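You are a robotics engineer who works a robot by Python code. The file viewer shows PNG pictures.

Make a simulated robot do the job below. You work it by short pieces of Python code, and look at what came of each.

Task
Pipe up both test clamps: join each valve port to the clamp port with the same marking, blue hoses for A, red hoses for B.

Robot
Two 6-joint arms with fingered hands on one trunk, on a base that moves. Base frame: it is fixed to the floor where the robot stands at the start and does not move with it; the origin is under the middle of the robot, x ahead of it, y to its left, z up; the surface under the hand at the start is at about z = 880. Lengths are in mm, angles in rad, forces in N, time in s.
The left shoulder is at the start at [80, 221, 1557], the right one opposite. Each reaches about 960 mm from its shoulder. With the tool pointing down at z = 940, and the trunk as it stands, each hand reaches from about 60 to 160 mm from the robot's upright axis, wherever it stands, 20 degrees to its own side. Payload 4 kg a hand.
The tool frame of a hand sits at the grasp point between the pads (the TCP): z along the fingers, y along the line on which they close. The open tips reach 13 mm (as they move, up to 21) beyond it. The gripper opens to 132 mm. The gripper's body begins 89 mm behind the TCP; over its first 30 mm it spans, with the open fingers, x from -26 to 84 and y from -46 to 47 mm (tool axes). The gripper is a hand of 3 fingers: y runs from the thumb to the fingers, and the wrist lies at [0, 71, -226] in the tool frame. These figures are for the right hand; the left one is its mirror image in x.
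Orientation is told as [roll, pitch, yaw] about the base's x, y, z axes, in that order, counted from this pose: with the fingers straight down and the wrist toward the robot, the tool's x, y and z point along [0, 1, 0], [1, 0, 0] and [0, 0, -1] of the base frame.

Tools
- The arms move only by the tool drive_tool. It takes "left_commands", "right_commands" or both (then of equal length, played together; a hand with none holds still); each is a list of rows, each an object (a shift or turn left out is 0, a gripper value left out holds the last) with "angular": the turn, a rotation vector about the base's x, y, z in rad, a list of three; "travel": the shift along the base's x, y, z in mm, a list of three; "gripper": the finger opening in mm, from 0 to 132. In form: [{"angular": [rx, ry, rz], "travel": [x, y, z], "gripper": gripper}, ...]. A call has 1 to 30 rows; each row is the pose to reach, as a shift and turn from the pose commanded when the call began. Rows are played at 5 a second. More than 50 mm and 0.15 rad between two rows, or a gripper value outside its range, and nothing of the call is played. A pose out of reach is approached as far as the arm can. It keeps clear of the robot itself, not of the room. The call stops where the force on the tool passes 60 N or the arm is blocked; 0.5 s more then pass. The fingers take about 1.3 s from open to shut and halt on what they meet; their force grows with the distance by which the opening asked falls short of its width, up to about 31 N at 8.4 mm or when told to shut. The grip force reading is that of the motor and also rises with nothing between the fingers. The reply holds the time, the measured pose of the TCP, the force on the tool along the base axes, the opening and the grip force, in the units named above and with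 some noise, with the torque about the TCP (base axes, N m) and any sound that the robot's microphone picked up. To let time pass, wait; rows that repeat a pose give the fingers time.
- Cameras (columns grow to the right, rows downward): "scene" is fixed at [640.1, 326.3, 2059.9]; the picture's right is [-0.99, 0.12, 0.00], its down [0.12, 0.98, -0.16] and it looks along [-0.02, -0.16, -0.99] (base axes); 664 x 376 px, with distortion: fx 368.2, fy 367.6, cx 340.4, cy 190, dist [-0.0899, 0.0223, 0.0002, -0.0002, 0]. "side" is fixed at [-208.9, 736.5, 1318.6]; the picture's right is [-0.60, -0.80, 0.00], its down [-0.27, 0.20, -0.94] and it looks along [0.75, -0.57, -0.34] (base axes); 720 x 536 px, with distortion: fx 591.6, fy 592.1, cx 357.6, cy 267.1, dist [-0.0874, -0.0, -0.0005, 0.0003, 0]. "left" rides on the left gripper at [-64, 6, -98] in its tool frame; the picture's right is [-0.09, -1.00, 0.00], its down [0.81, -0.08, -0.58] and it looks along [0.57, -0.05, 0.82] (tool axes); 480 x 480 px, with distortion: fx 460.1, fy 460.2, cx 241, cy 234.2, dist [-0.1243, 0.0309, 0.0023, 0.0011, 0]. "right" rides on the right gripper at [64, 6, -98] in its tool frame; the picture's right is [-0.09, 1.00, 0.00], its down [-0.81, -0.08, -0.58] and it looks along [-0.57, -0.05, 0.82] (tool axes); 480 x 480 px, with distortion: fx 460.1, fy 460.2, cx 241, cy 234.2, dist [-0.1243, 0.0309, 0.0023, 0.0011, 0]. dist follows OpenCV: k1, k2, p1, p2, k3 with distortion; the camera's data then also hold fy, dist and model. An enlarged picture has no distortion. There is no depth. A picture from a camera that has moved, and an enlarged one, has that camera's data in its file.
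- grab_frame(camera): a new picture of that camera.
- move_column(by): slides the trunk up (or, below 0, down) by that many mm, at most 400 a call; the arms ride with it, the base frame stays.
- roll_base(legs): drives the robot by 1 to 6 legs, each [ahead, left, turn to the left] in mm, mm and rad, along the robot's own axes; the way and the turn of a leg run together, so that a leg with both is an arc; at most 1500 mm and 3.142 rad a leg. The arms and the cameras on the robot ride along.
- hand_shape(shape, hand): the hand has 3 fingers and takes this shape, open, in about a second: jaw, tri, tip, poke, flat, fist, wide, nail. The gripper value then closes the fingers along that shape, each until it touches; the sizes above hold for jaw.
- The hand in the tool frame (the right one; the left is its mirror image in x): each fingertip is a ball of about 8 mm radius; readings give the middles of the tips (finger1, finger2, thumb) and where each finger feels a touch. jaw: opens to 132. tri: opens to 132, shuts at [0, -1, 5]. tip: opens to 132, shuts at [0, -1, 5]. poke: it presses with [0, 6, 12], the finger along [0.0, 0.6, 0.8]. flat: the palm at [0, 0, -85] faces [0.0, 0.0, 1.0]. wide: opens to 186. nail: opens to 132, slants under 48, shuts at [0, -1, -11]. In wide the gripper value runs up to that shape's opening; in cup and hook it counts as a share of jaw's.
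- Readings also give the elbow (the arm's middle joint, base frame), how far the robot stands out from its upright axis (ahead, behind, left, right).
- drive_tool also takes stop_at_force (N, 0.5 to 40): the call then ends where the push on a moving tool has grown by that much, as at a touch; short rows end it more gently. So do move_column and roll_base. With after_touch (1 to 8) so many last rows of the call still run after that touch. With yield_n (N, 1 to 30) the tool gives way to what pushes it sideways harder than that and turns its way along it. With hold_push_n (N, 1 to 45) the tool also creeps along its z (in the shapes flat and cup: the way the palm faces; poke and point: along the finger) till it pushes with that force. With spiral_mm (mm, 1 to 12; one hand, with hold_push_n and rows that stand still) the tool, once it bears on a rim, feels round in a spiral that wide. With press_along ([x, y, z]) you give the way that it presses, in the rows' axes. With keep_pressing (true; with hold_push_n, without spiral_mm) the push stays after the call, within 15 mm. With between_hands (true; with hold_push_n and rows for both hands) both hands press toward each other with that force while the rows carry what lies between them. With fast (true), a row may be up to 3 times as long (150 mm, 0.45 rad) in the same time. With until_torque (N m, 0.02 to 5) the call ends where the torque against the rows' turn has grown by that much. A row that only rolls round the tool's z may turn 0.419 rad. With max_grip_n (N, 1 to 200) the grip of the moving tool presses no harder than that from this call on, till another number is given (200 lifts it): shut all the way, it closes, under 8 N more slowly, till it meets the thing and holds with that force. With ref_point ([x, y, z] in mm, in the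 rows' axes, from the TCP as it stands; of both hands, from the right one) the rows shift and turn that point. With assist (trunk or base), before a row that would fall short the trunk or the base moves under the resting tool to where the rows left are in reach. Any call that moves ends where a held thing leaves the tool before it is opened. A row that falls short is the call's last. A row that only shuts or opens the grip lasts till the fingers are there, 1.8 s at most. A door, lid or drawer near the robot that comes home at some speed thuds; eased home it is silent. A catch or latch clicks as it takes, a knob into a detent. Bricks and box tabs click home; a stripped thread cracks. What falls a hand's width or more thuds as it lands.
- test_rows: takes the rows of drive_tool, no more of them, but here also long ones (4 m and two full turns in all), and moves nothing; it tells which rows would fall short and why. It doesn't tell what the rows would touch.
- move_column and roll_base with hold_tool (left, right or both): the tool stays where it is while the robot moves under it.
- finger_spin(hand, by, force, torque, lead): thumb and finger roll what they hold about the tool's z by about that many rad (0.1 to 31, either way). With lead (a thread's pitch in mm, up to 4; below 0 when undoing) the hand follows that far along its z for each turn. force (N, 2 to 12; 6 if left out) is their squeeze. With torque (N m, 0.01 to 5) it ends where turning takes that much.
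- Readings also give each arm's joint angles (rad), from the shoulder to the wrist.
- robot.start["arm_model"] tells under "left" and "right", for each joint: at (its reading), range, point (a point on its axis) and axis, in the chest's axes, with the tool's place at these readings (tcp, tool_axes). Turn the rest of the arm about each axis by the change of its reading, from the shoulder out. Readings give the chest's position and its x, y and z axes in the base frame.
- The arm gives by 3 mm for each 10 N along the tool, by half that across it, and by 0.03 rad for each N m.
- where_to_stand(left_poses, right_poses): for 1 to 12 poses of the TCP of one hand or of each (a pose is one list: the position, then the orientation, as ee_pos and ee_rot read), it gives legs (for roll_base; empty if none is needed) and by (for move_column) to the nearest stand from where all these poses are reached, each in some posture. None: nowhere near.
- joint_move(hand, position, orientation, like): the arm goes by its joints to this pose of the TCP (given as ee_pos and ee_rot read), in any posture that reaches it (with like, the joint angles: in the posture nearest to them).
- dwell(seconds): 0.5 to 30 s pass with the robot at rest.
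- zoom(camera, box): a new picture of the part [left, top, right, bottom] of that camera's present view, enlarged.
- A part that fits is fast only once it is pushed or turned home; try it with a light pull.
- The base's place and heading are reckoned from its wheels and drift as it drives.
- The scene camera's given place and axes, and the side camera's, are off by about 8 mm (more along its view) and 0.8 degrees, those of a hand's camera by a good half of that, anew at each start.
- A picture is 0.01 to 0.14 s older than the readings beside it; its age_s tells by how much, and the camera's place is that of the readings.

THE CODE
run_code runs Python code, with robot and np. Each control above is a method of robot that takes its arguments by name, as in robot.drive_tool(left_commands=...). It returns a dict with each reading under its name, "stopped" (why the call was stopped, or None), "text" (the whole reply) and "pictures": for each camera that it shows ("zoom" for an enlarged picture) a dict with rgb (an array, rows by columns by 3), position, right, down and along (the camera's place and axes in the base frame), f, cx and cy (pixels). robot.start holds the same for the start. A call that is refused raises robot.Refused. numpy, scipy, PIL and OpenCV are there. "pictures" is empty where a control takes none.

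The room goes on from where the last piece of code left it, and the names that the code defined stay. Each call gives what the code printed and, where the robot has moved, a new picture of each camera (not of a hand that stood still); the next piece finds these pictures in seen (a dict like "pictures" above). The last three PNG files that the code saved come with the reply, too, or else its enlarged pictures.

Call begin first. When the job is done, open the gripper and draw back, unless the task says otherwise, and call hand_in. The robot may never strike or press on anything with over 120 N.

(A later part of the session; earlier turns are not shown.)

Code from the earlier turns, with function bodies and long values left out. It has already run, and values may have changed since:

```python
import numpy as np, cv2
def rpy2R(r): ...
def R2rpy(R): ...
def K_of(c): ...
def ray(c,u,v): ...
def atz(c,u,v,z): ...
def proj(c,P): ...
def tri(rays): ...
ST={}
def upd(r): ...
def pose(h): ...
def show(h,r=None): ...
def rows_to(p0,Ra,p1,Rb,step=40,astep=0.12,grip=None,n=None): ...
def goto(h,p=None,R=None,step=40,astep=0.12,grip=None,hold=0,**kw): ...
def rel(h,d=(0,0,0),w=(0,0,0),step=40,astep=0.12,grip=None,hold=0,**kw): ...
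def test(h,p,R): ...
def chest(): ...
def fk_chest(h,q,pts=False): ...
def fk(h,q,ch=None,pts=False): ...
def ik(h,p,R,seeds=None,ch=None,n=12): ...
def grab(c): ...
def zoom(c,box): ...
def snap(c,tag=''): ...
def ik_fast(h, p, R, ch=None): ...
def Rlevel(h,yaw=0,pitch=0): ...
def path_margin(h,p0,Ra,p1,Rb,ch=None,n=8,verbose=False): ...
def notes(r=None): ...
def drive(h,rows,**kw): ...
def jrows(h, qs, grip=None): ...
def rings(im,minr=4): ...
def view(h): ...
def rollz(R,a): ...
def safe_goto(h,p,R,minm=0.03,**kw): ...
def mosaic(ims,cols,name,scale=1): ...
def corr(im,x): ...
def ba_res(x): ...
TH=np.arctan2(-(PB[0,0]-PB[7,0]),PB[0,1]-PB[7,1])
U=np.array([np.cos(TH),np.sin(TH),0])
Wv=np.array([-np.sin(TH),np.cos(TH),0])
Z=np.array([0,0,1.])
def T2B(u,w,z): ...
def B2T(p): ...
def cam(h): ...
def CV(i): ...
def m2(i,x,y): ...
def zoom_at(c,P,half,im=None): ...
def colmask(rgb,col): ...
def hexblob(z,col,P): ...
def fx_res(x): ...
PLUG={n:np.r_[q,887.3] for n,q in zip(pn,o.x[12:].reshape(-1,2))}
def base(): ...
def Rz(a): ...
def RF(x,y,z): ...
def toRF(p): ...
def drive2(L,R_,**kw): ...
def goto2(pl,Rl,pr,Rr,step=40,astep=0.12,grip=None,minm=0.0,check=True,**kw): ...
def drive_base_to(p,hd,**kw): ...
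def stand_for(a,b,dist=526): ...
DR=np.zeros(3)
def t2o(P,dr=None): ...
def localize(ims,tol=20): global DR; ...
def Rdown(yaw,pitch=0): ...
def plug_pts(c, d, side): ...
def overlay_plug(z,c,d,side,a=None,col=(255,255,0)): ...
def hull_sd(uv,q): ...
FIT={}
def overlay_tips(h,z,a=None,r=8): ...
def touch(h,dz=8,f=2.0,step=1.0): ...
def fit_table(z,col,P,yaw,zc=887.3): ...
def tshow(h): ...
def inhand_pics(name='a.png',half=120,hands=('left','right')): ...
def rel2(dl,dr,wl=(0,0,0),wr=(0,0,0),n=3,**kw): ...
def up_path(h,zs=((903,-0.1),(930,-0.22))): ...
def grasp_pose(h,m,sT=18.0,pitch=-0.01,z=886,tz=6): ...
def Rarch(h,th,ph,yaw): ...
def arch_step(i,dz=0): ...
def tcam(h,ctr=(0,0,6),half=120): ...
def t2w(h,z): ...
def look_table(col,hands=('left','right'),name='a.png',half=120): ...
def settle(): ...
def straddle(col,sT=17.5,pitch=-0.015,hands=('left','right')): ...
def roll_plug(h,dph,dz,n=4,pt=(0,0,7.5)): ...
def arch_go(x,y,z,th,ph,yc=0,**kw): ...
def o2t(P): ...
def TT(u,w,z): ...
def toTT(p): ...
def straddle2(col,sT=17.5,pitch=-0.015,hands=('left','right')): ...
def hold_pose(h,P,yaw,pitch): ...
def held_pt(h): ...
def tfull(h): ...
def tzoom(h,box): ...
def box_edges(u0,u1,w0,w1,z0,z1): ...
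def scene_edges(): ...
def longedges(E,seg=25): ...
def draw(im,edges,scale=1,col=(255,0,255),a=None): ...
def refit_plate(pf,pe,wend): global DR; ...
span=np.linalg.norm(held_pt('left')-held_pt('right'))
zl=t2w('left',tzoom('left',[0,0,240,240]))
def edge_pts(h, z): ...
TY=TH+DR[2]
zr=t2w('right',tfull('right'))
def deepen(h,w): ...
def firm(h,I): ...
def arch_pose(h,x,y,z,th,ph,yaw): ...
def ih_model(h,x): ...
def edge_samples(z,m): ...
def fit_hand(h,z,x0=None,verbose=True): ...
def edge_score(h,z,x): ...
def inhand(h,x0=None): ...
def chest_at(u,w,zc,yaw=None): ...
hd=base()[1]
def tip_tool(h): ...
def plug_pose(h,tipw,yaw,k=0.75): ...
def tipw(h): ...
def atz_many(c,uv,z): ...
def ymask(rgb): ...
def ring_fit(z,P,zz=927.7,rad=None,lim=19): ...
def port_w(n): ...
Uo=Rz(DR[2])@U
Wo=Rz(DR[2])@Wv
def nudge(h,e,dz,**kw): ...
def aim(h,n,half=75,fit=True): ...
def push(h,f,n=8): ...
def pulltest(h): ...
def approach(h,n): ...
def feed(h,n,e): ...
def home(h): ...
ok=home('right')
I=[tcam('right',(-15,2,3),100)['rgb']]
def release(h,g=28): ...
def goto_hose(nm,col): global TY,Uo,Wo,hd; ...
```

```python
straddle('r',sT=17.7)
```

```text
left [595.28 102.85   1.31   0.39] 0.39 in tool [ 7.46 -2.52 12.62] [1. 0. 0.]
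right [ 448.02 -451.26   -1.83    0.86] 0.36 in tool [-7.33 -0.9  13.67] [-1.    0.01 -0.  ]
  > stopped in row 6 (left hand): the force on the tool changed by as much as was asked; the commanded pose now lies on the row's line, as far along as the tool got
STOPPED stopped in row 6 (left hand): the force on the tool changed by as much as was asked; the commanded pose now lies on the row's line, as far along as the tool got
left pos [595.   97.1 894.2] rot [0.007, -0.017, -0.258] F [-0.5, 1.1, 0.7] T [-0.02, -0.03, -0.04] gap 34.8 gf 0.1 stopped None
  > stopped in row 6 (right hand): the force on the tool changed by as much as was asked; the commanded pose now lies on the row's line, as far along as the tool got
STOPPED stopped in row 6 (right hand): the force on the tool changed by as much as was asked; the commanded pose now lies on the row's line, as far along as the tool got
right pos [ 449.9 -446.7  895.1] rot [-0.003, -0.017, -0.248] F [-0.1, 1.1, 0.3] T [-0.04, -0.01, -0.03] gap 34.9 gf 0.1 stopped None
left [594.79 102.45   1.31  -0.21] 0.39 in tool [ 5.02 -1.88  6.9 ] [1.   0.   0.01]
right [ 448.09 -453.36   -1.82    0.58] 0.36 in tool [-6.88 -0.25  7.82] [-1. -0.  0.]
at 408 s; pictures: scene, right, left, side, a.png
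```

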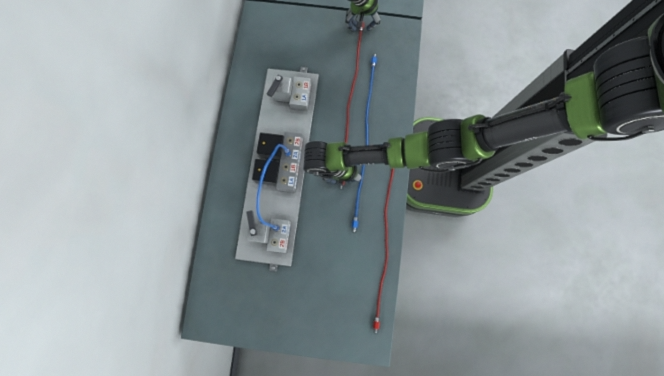

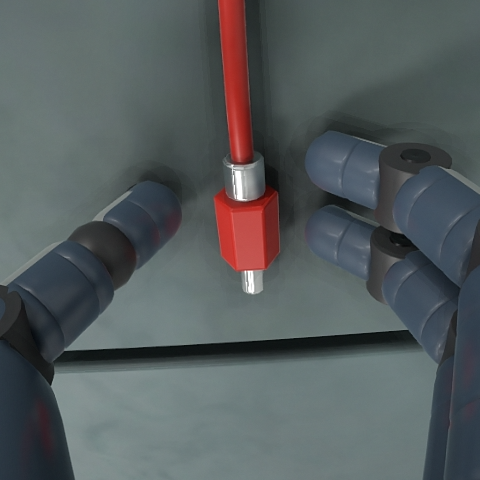

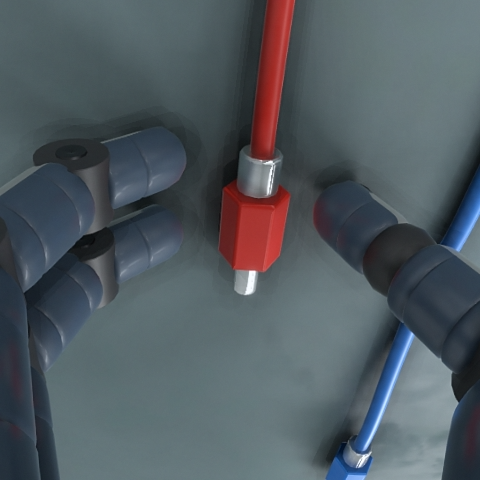

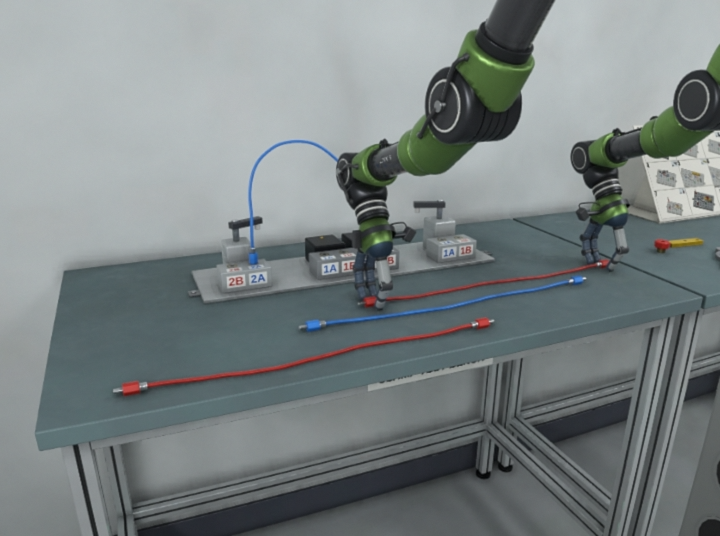

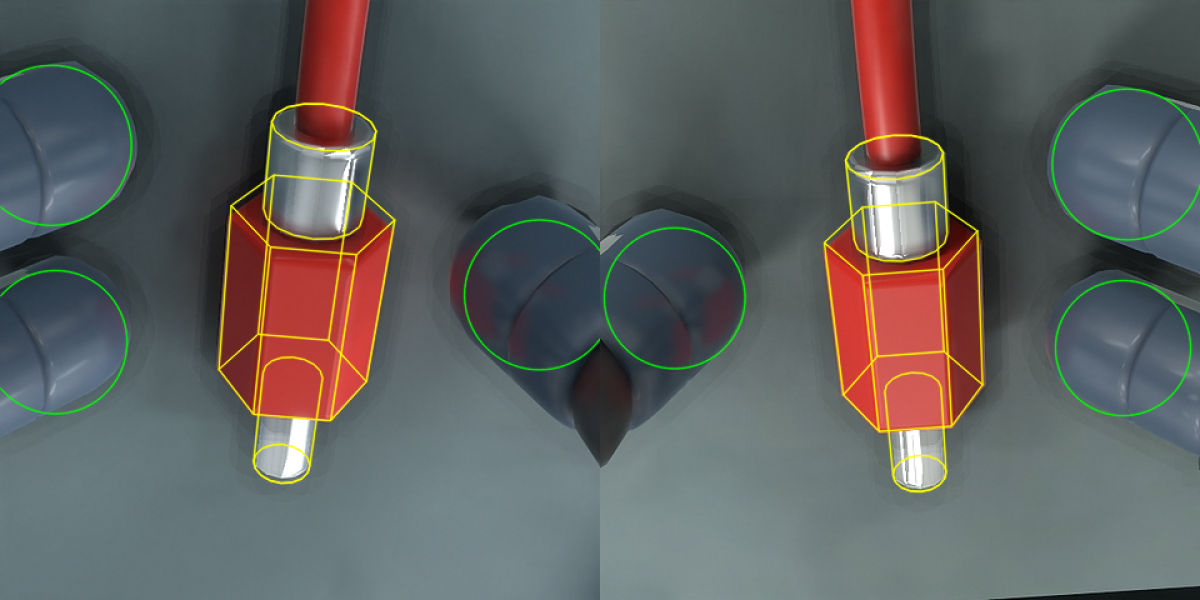

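```python
def shift_axial(h,mm):
    p,R=pose(h); s=-1 if h=='left' else 1
    rel(h,Z*4); rel(h,R[:,0]*s*mm); rel(h,-Z*8,step=1,stop_at_force=2); settle()
def pick_low():
    global span
    for h in ('left','right'):
        drive(h,[{'gripper':0}]*5,hold_push_n=3,max_grip_n=5); tshow(h)
    pl,pr=toRF(held_pt('left')),toRF(held_pt('right'))
    goto2(*hold_pose('left',RF(pl[0]-2,pl[1]-1,895),hd,-0.08),*hold_pose('right',RF(pr[0]-2,pr[1]+1,895),hd,-0.08),step=3,minm=-0.03)
    goto2(*hold_pose('left',RF(515,pl[1]-2,898),hd,-0.15),*hold_pose('right',RF(515,pr[1]+2,898),hd,-0.15),step=5,minm=-0.03)
    tshow('left');tshow('right'); span=np.linalg.norm(held_pt('left')-held_pt('right')); print('span',span)
    return min(ST['left_finger_gap'],ST['right_finger_gap'])>8
def to_corner(h):
    global hd,zl,zr
    w=toTT(held_pt(h))[1]; dw=(312 if h=='left' else -312)-w; wb=toTT(base()[0])[1]
    drive_base_to(TT(-630,wb+dw,0),base()[1],stop_at_force=8); hd=base()[1]; settle()
    tshow('left');tshow('right'); print(toTT(held_pt('left')),toTT(held_pt('right')),toTT(base()[0]))
    zl=t2w('left',tzoom('left',[0,0,240,240])); zr=t2w('right',tzoom('right',[240,0,480,240]))
    mosaic([draw(zl,scene_edges()),draw(zr,scene_edges()),zl['rgb'],zr['rgb']],2,'a.png')
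shift_axial('left',1.3); look_table('r',hands=('left',),name='b.png')
if pick_low(): to_corner('right')
```

```text
> stopped in row 7 (left hand): the force on the tool changed by as much as was asked; the commanded pose now lies on the row's line, as far along as the tool got
STOPPED stopped in row 7 (left hand): the force on the tool changed by as much as was asked; the commanded pose now lies on the row's line, as far along as the tool got
left [594.43 104.47   1.31   0.77] 0.41 in tool [ 8.18 -2.49  8.52] [1.   0.   0.01]
left gap 12.5 gf 4.8 F [-0.7, -0.1, 2.1] tips [[-11.8, 11.2, 4.8], [12.7, 13.0, 4.5], [0.0, -16.1, 4.0]] ['left_touch: [[-11.8, 5.4, 7.1], [10.4, 8.1, 6.8], [-0.6, -11.2, 7.4]]']
right gap 10.5 gf 4.7 F [-1.4, 0.5, 3.9] tips [[11.4, 12.6, 4.6], [-11.8, 14.8, 4.8], [-0.6, -13.8, 3.6]] ['right_touch: [[12.3, 6.5, 7.3], [-11.9, 8.6, 8.6], [0.1, -9.3, 7.6]]']
left gap 12.9 gf 4.7 F [-0.6, -0.2, -0.2] tips [[-11.8, 11.2, 4.8], [12.7, 13.0, 4.5], [0.0, -16.1, 4.0]] ['left_touch: [[-11.5, 4.6, 7.6], [10.9, 8.0, 6.5], [0.6, -10.2, 7.1]]']
right gap 10.5 gf 5.3 F [0.0, -0.2, 0.0] tips [[11.4, 12.6, 4.6], [-12.4, 14.8, 6.0], [-0.6, -13.8, 3.6]] ['right_touch: [[12.0, 7.2, 6.7], [-11.5, 9.2, 8.8], [0.2, -8.5, 7.7]]']
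span 557.0983401239109
base [139.6, 151.3, -0.266] None
left gap 13.5 gf 4.7 F [0.1, 1.0, 0.3] tips [[-11.8, 11.2, 4.8], [12.7, 13.0, 4.5], [0.0, -16.2, 3.8]] ['left_touch: [[-11.9, 5.1, 6.7], [11.3, 7.7, 6.8], [0.2, -10.4, 7.1]]']
right gap 11.7 gf 5.3 F [0.1, -0.5, 0.3] tips [[11.4, 12.6, 4.6], [-11.4, 13.9, 5.2], [0.6, -15.6, 4.3]] ['right_touch: [[11.3, 6.0, 7.4], [-10.9, 8.7, 7.3], [0.1, -8.5, 7.7]]']
[-113.76  241.26  898.49] [-118.49 -315.7   898.29] [-633.94  -33.25    0.  ]
at 425 s; pictures: scene, right, left, side, b.png, a.png
```

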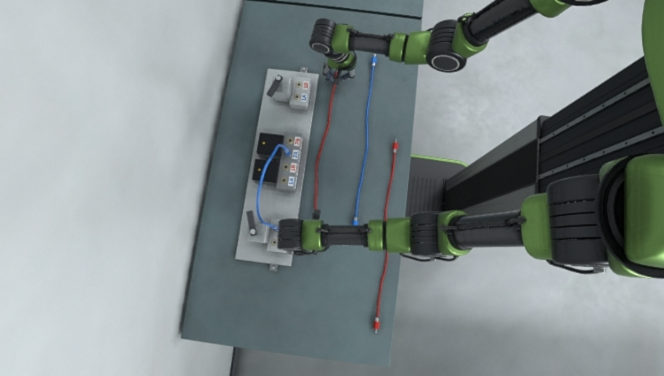

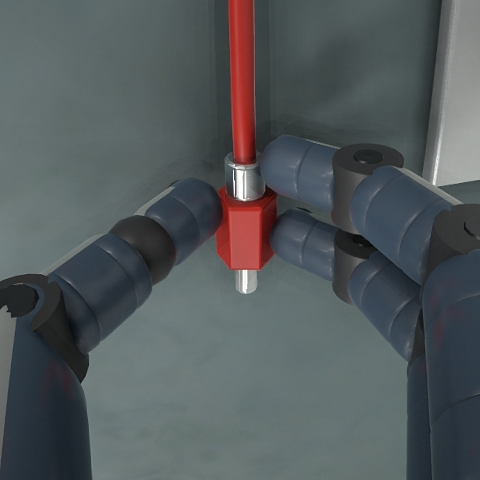

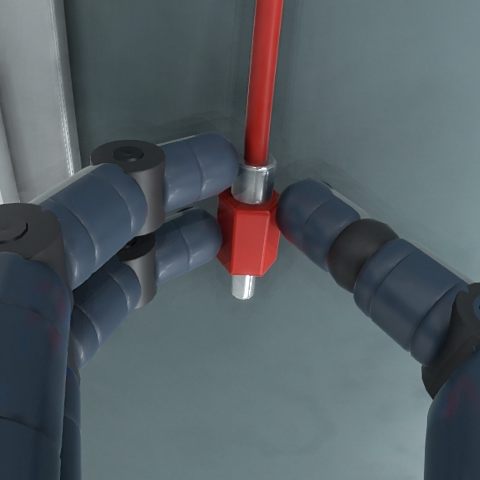

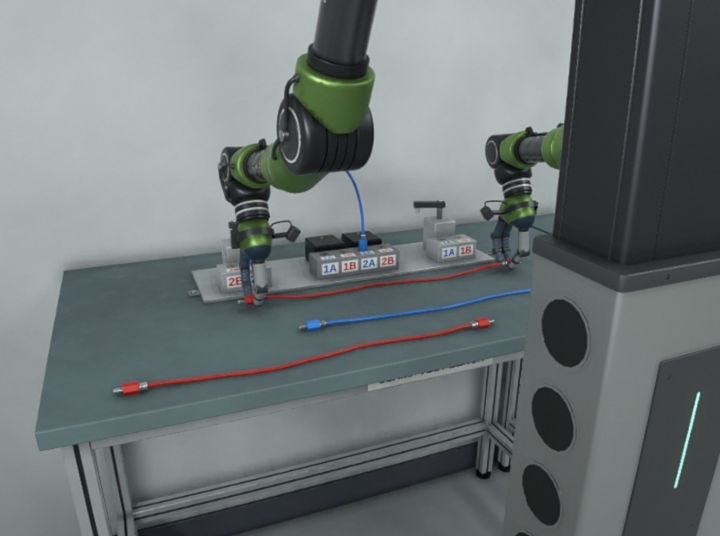

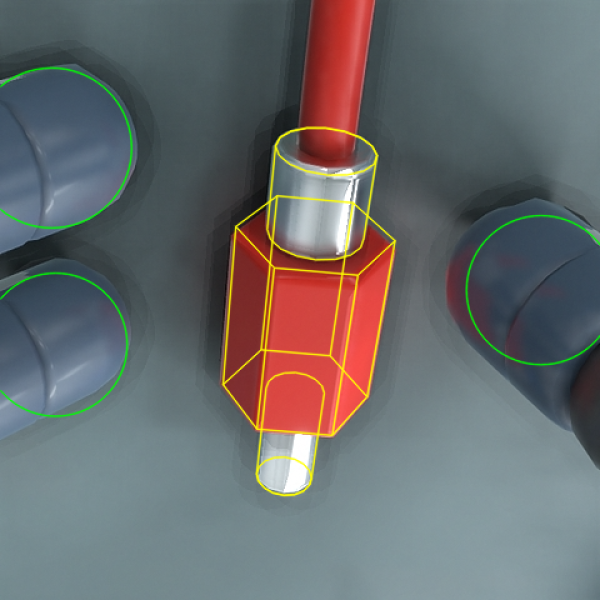

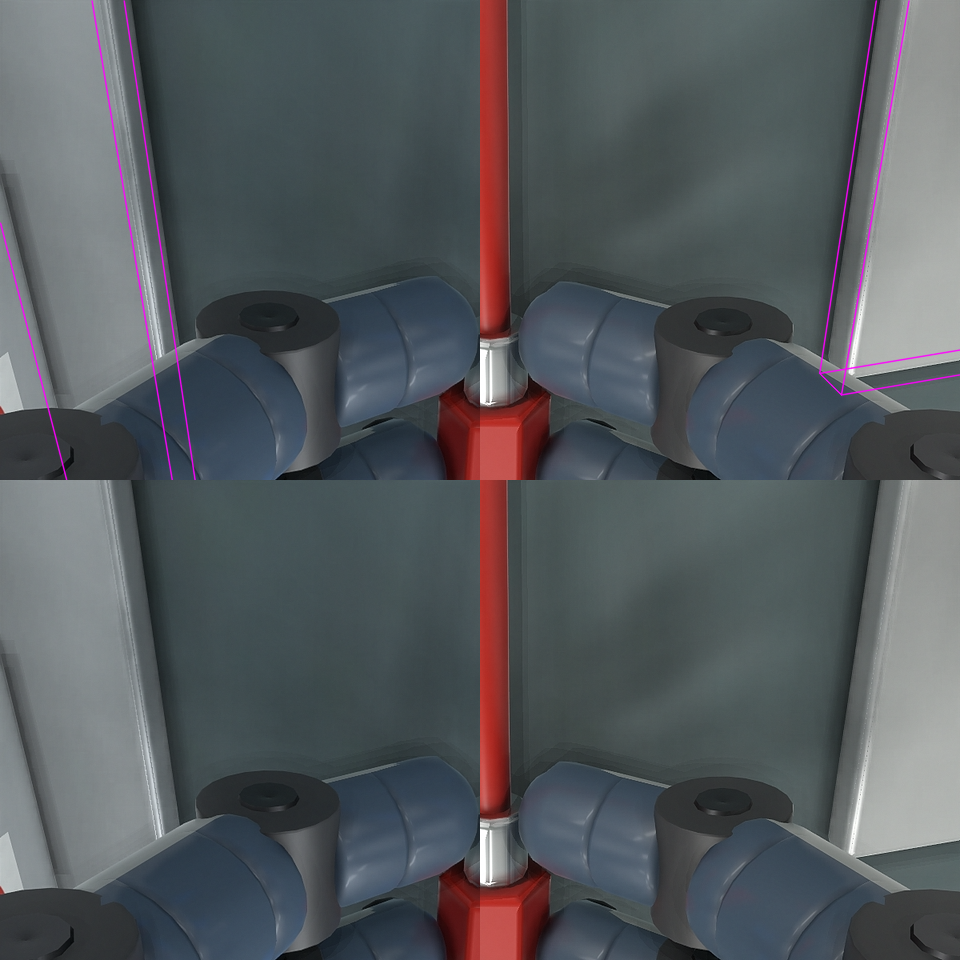

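```python
def over_edge(h,endpx):
    global TY,Uo,Wo
    s=1 if h=='left' else -1; o_='right' if h=='left' else 'left'; z=zl if h=='left' else zr
    el,er=edge_pts('left',zl),edge_pts('right',zr); print(len(el),len(er),toTT(el.mean(0)),toTT(er.mean(0)))
    refit_plate(np.vstack([el.mean(0),er.mean(0)]),[atz(z,*q,888) for q in endpx],s*330)
    TY=TH+DR[2]; Uo=Rz(DR[2])@U; Wo=Rz(DR[2])@Wv
    for u,sl,yw in ((-100,2,0),(-51,5,0.05)):
        P={h:hold_pose(h,TT(u,s*321,903),TY,-0.19),o_:hold_pose(o_,TT(-112,s*(321-span+sl),899),TY+s*yw,-0.17)}
        goto2(*P['left'],*P['right'],step=6,stop_at_force=4)
    settle(); tshow('left');tshow('right'); print(toTT(held_pt('left')),toTT(held_pt('right')))
    z=t2w(h,tfull(h)); mosaic([draw(z,scene_edges(),scale=2)],1,'a.png',0.75)
over_edge('right',[(385,376),(479,359)])
```

```text
14 14 [-56.88 215.4  880.  ] [ -55.15 -289.5   880.  ]
DR [-3.8   8.87  0.  ] [-0.06  0.06 -0.1   0.1   0.32]
left gap 13.6 gf 4.6 F [0.4, -0.1, -0.4] tips [[-11.8, 11.2, 4.8], [12.7, 13.0, 4.5], [0.0, -16.2, 3.8]] ['left_touch: [[-12.4, 5.0, 7.2], [11.3, 8.3, 7.5], [-0.1, -9.5, 7.1]]']
right gap 11.3 gf 5.4 F [0.1, -0.2, -0.7] tips [[11.4, 12.6, 4.6], [-11.4, 13.9, 5.2], [0.6, -15.6, 4.3]] ['right_touch: [[12.1, 6.9, 7.2], [-10.4, 8.6, 8.5], [-0.5, -9.4, 7.7]]']
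[-113.45  231.49  900.8 ] [ -51.82 -319.59  903.44]
at 429 s; pictures: scene, right, left, side, a.png
```

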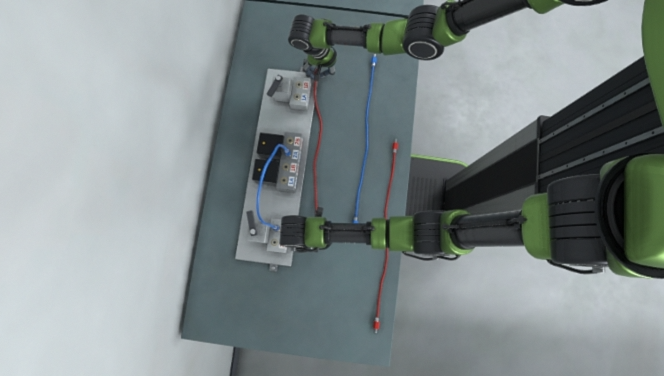

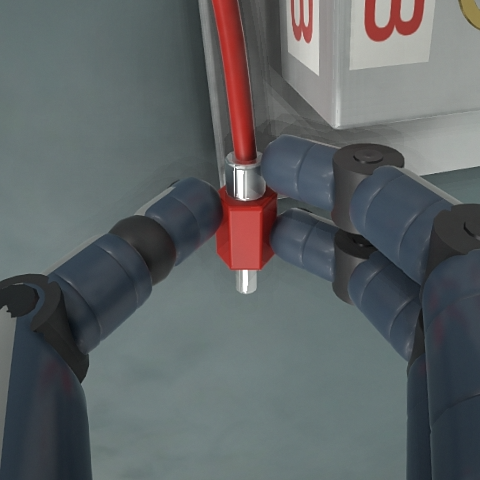

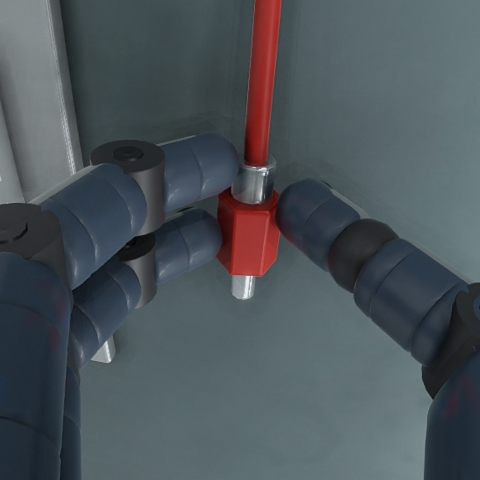

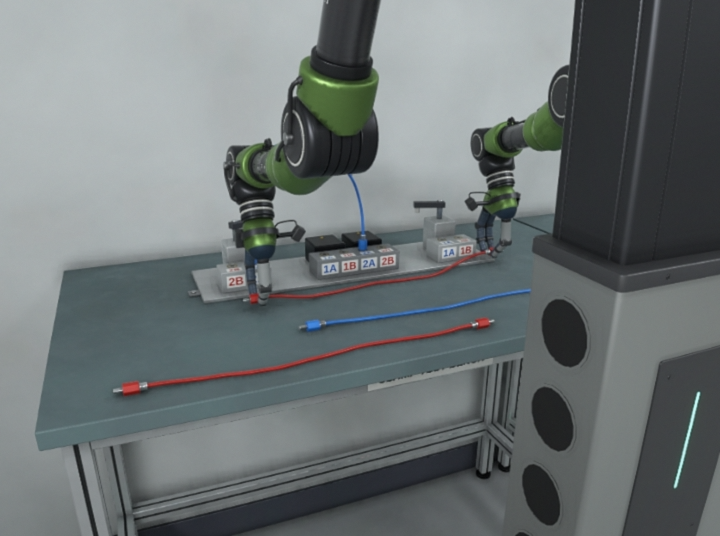

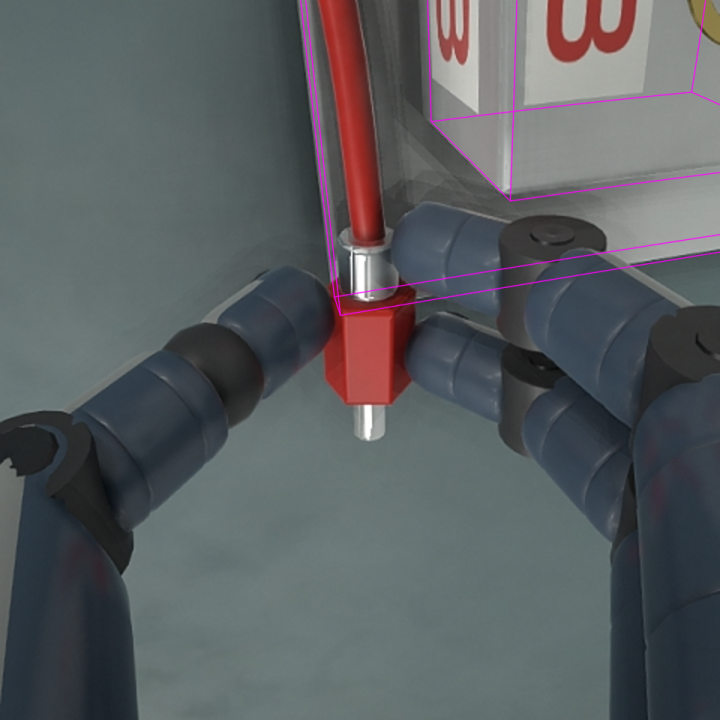

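```python
I=deepen('right',-320.5); firm('right',I)
```

```text
> stopped in row 6 (right hand): the force on the tool changed by as much as was asked; the commanded pose now lies on the row's line, as far along as the tool got
STOPPED stopped in row 6 (right hand): the force on the tool changed by as much as was asked; the commanded pose now lies on the row's line, as far along as the tool got
right pos [ 631.  -273.6  903.2] rot [-0.004, -0.19, -0.256] F [0.5, -0.1, 1.2] T [0.02, 0.03, 0.03] gap 11.2 gf 4.7 stopped None
right gap 11.2 gf 4.7 F [0.5, -0.1, 1.2] tips [[11.4, 12.6, 4.6], [-11.4, 13.9, 5.2], [0.6, -15.6, 4.3]] ['right_touch: [[12.0, 6.9, 6.8], [-10.7, 9.1, 7.6], [0.6, -9.0, 8.2]]']
[ -49.24 -320.41  895.84]
903.0 right gap 10.4 gf 2.8 F [-0.7, -0.9, 4.0] tips [[11.4, 12.6, 4.6], [-12.4, 15.0, 4.5], [0.4, -14.8, 4.8]] ['right_touch: [[12.1, 7.3, 6.5], [-10.5, 8.6, 7.8], [0.1, -7.8, 8.3]]']
903.0 right gap 10.4 gf 3.2 F [0.0, -0.4, 3.9] tips [[11.4, 12.6, 4.6], [-12.4, 15.0, 4.5], [0.4, -14.8, 4.8]] ['right_touch: [[12.3, 7.2, 6.8], [-11.2, 9.1, 7.8], [-0.4, -8.3, 7.7]]']
902.7 right gap 11.0 gf 2.7 F [-1.1, -1.4, 6.0] tips [[11.4, 13.6, 5.2], [-12.4, 15.0, 4.5], [-0.4, -14.5, 3.5]] ['right_touch: [[12.2, 7.3, 6.0], [-11.7, 10.0, 7.3], [-0.2, -8.6, 6.4]]']
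901.0 right gap 11.0 gf 3.2 F [-1.1, 0.9, 6.5] tips [[11.4, 13.6, 5.2], [-12.4, 15.0, 4.5], [-0.4, -14.5, 3.5]] ['right_touch: [[11.9, 8.1, 6.2], [-10.5, 10.5, 7.3], [0.5, -6.4, 4.0]]']
898.9 right gap 11.1 gf 3.3 F [1.9, 0.0, 7.5] tips [[11.4, 13.6, 5.2], [-12.4, 15.0, 4.5], [-0.4, -14.5, 3.5]] ['right_touch: [[12.8, 7.7, 6.7], [-11.4, 8.0, 5.6], [-0.3, -8.4, 4.6]]']
right gap 11.4 gf 30.4 F [-0.6, -1.1, 2.6] tips [[12.5, 13.2, 6.0], [-12.4, 15.0, 4.5], [0.3, -10.8, 1.3]] ['right_touch: [[12.6, 9.5, 3.9], [-11.1, 9.7, 6.5], [0.7, -5.3, 1.5]]']
right pos [ 630.8 -273.5  907. ] rot [-0.005, -0.189, -0.255] F [-0.4, 0.1, -0.2] T [-0.02, -0.02, -0.03] gap 11.4 gf 31.0 stopped None
right gap 11.4 gf 31.0 F [-0.4, 0.1, -0.2] tips [[12.5, 13.2, 6.0], [-11.0, 15.2, 5.7], [0.3, -10.8, 1.3]] ['right_touch: [[12.1, 7.8, 3.8], [-11.0, 10.2, 5.5], [0.0, -4.9, 2.3]]']
at 445 s; pictures: scene, right, side, a.png
```

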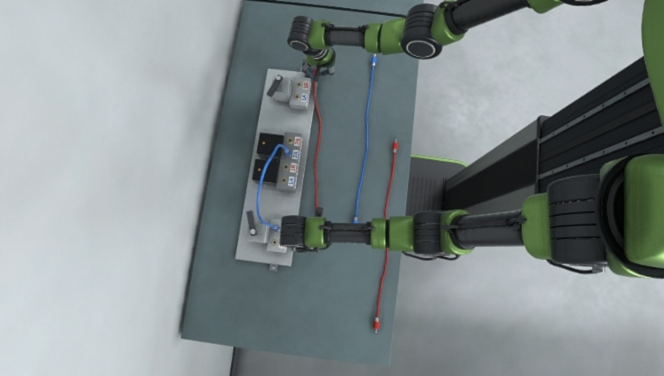

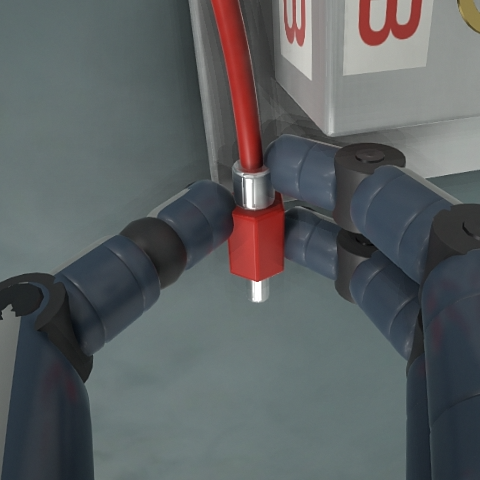

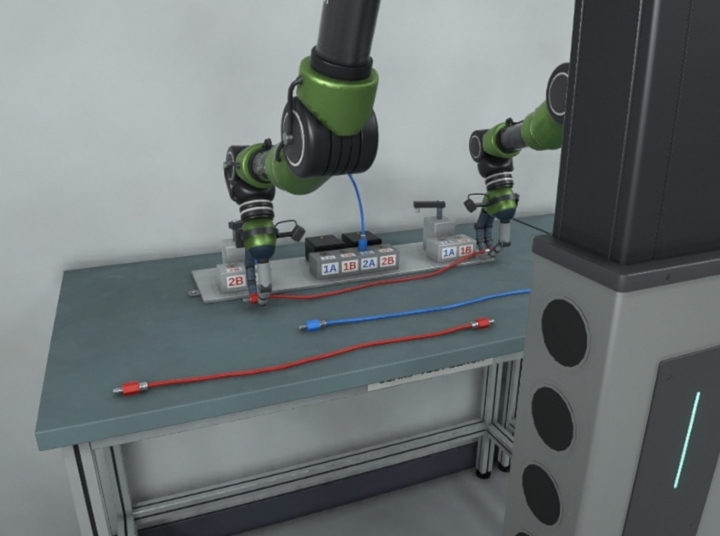

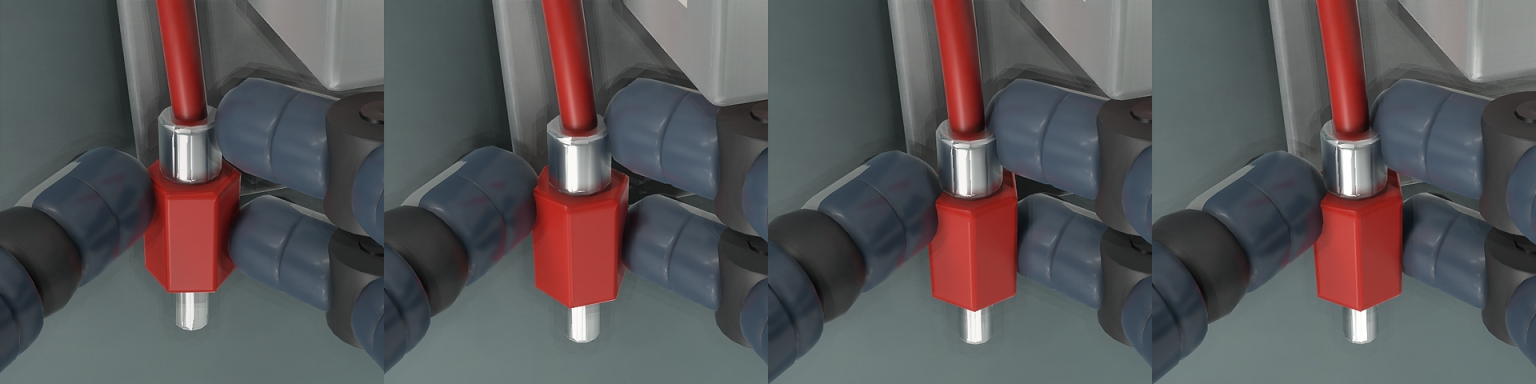

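```python
def off_edge(h):
    s=1 if h=='left' else -1; o_='right' if h=='left' else 'left'
    P={h:hold_pose(h,TT(-112,s*321,901),TY,-0.19),o_:hold_pose(o_,TT(-112,s*(321-span+3),899),TY,-0.17)}
    goto2(*P['left'],*P['right'],step=8); tshow('left');tshow('right')
off_edge('right'); to_corner('left')
```

```text
left gap 11.1 gf 5.7 F [-0.1, 0.0, 0.4] tips [[-12.7, 12.1, 6.6], [12.7, 13.0, 4.5], [0.0, -16.2, 3.8]] ['left_touch: [[-11.7, 5.2, 6.4], [10.8, 8.2, 7.3], [0.3, -10.1, 7.4]]']
right gap 11.4 gf 30.7 F [-0.2, -0.3, -0.7] tips [[12.5, 13.2, 6.0], [-11.0, 15.2, 5.7], [0.3, -10.8, 1.3]] ['right_touch: [[12.1, 9.7, 3.8], [-11.3, 9.9, 6.1], [0.0, -5.1, 2.8]]']
base [165.8, 229.8, -0.27] None
left gap 12.2 gf 5.3 F [0.0, 0.6, -0.5] tips [[-12.2, 10.6, 5.5], [12.1, 12.6, 4.5], [0.0, -16.2, 3.8]] ['left_touch: [[-11.5, 6.0, 7.1], [10.7, 7.9, 6.6], [0.1, -9.8, 6.7]]']
right gap 11.4 gf 31.1 F [-0.3, 0.4, 0.0] tips [[12.5, 13.2, 6.0], [-11.0, 15.2, 5.7], [-0.2, -10.0, 1.6]] ['right_touch: [[11.9, 8.7, 4.4], [-10.7, 10.3, 5.3], [-0.6, -4.5, 2.2]]']
[-108.19  312.87  898.81] [-108.39 -241.31  903.63] [-628.56   48.2     0.  ]
at 450 s; pictures: scene, right, left, side, a.png
```

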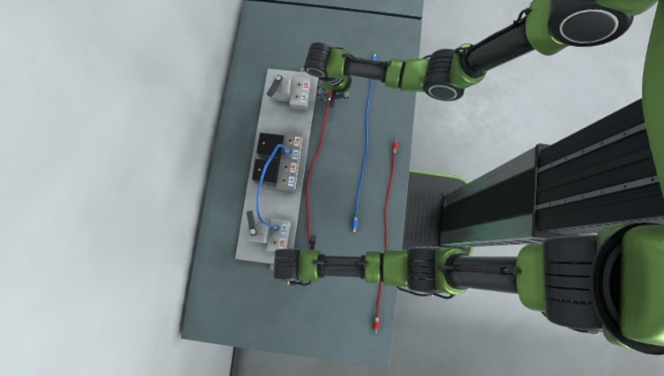

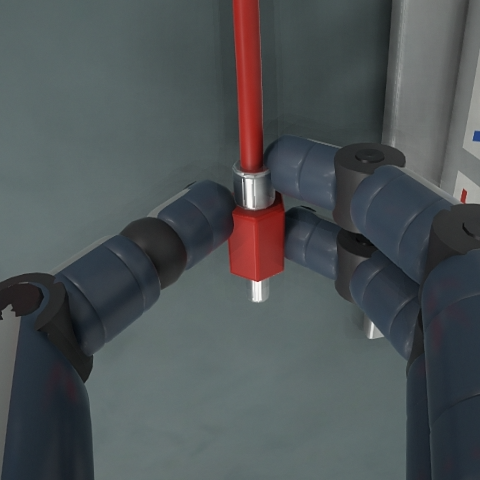

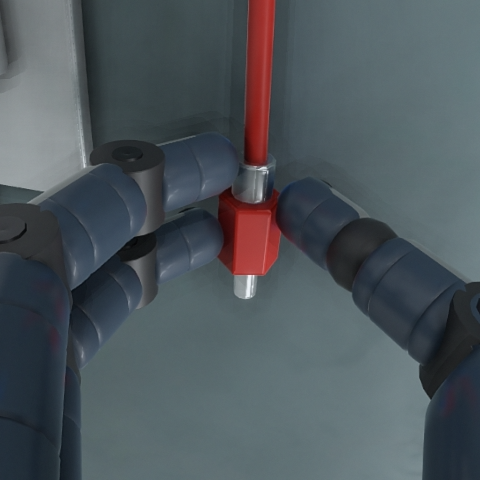

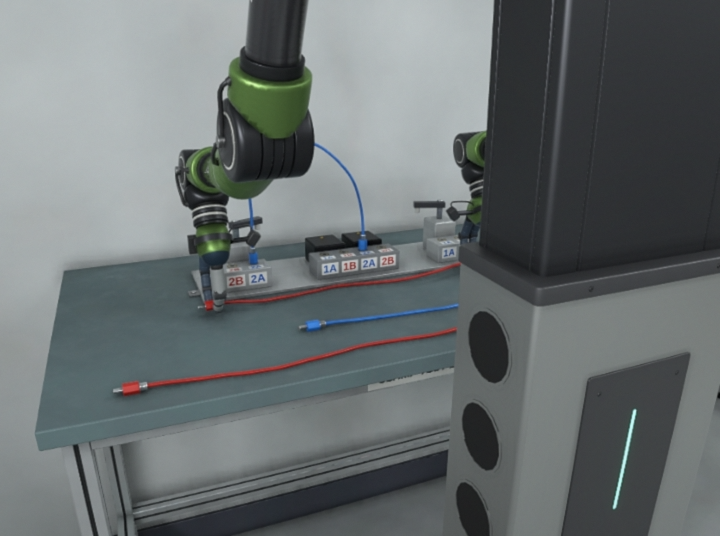

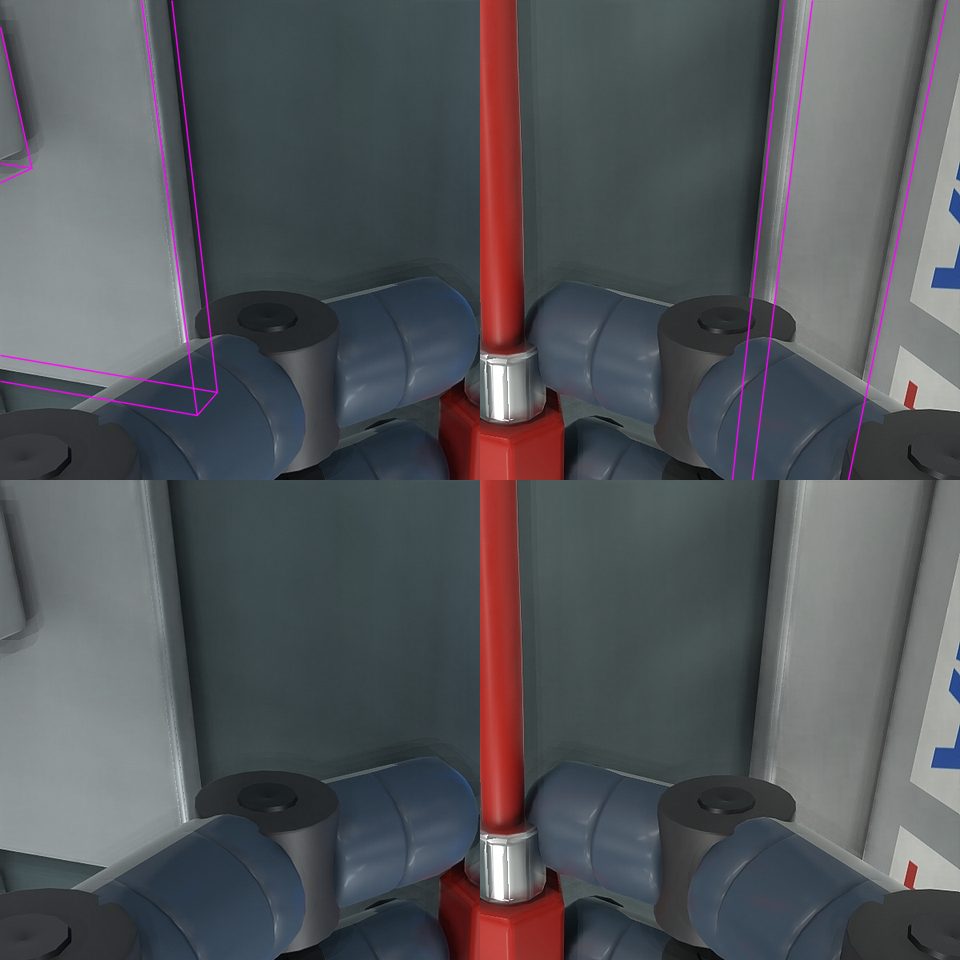

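```python
over_edge('left',[(0,369),(105,386)])
```

```text
14 14 [-55.06 287.08 880.  ] [ -56.66 -214.65  880.  ]
DR [-4.46  6.26 -0.  ] [ 0.06 -0.06  0.14 -0.14 -0.29]
left gap 11.2 gf 5.1 F [0.6, 0.0, -1.1] tips [[-12.5, 11.2, 5.6], [12.3, 14.3, 5.1], [-0.7, -15.7, 3.7]] ['left_touch: [[-12.2, 5.4, 6.6], [10.6, 7.9, 7.3], [0.1, -9.7, 8.6]]']
right gap 11.4 gf 30.9 F [0.0, -0.4, -0.2] tips [[12.5, 13.2, 6.0], [-11.0, 15.2, 5.7], [-0.2, -10.0, 1.6]] ['right_touch: [[12.4, 9.3, 4.6], [-10.8, 10.1, 6.3], [0.0, -4.8, 2.1]]']
[-49.57 320.05 901.54] [-111.21 -230.26  898.5 ]
at 454 s; pictures: scene, right, left, side, a.png
```

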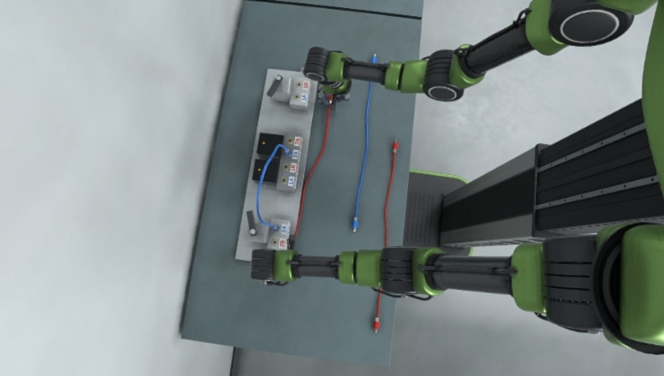

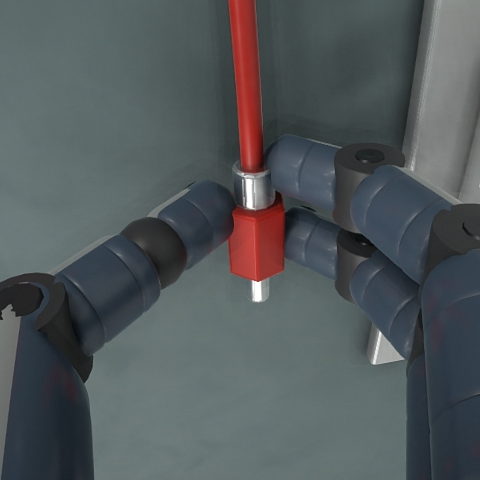

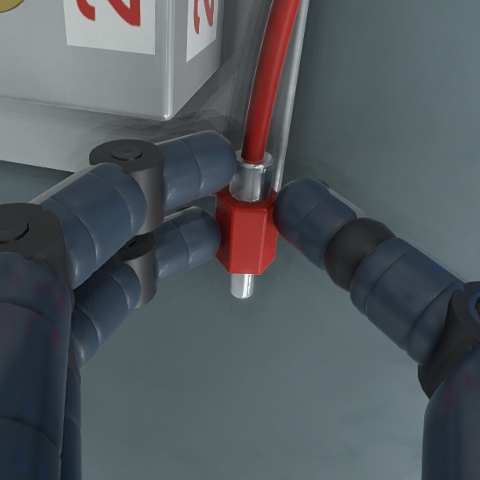

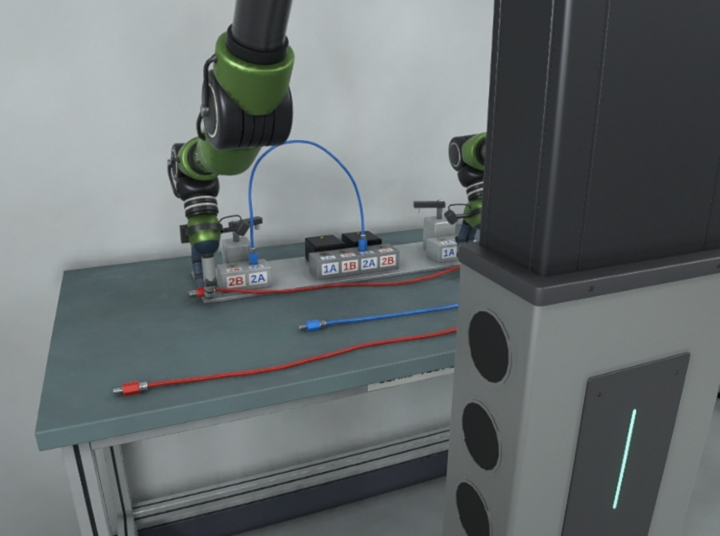

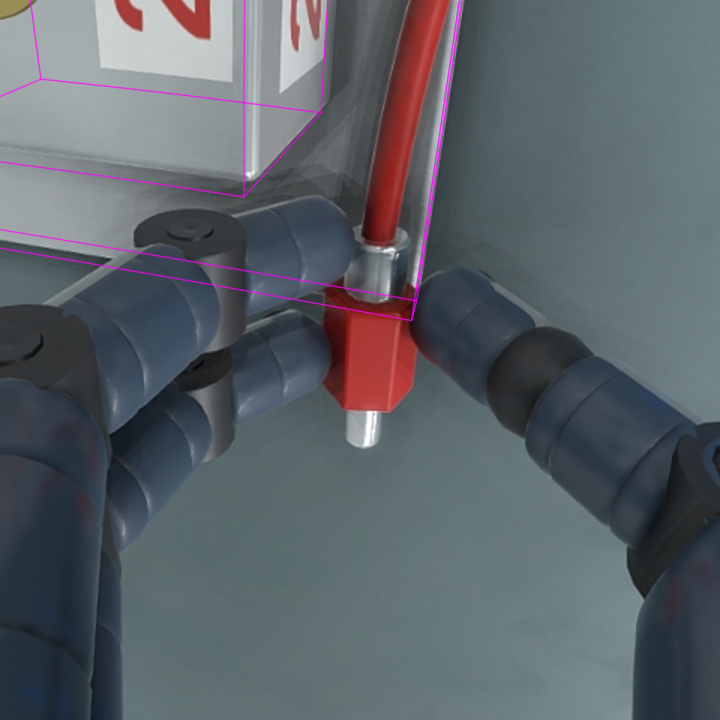

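```python
I=deepen('left',319.5); firm('left',I)
```

```text
> stopped in row 9 (left hand): the force on the tool changed by as much as was asked; the commanded pose now lies on the row's line, as far along as the tool got
STOPPED stopped in row 9 (left hand): the force on the tool changed by as much as was asked; the commanded pose now lies on the row's line, as far along as the tool got
left pos [791.5 342.9 904.6] rot [0.006, -0.188, -0.262] F [-0.3, 0.6, 0.9] T [-0.02, 0.01, -0.02] gap 13.0 gf 4.7 stopped None
left gap 13.0 gf 4.7 F [-0.3, 0.6, 0.9] tips [[-12.0, 11.2, 5.2], [12.3, 14.3, 5.1], [-0.8, -16.3, 3.7]] ['left_touch: [[-11.3, 5.8, 6.8], [10.5, 7.8, 6.3], [-0.2, -9.3, 7.2]]']
[-51.74 319.24 897.23]
904.2 left gap 12.2 gf 2.7 F [-0.9, 0.2, 3.8] tips [[-12.0, 11.2, 5.2], [12.3, 14.3, 5.1], [-0.8, -16.3, 3.7]] ['left_touch: [[-12.1, 4.7, 6.5], [10.7, 7.6, 8.1], [-0.1, -9.6, 7.0]]']
903.1 left gap 12.1 gf 2.9 F [-1.0, 1.5, 6.0] tips [[-12.0, 11.2, 5.2], [12.3, 14.3, 5.1], [-0.8, -16.3, 3.7]] ['left_touch: [[-12.1, 4.6, 7.4], [11.3, 7.6, 6.6], [0.3, -8.7, 5.8]]']
901.9 left gap 12.2 gf 3.2 F [0.6, 1.4, 5.1] tips [[-12.0, 11.5, 5.7], [12.5, 14.1, 4.9], [-0.8, -16.3, 3.7]] ['left_touch: [[-11.6, 4.1, 6.8], [11.0, 8.2, 7.4], [0.2, -8.6, 3.8]]']
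901.3 left gap 12.2 gf 3.1 F [-0.7, 0.2, 6.3] tips [[-12.2, 12.0, 4.8], [12.5, 14.1, 4.9], [-0.8, -16.3, 3.7]] ['left_touch: [[-12.3, 8.3, 7.7], [10.8, 8.2, 7.7], [-0.3, -9.0, 2.7]]']
900.1 left gap 12.8 gf 3.2 F [1.5, 0.2, 7.7] tips [[-12.6, 10.9, 4.7], [12.5, 14.1, 4.9], [-0.8, -16.3, 3.7]] ['left_touch: [[-11.5, 7.4, 9.9], [11.7, 7.3, 6.1], [-0.1, -9.3, 2.3]]']
left gap 13.6 gf 31.1 F [0.8, -0.6, 2.2] tips [[-12.1, 10.6, 3.5], [12.5, 14.1, 4.9], [0.1, -11.9, 1.9]] ['left_touch: [[-12.3, 7.2, 4.4], [10.7, 8.1, 6.3], [-0.4, -6.9, 2.4]]']
left pos [791.6 343.2 906.8] rot [0.004, -0.188, -0.262] F [0.5, 0.1, -0.7] T [0.01, 0.02, 0.0] gap 13.5 gf 30.4 stopped None
left gap 13.5 gf 30.4 F [0.5, 0.1, -0.7] tips [[-12.0, 10.5, 4.8], [12.5, 14.1, 4.9], [0.1, -11.9, 1.9]] ['left_touch: [[-11.5, 6.3, 2.9], [11.9, 8.7, 5.1], [-1.0, -6.5, 1.9]]']
at 470 s; pictures: scene, side, a.png
```

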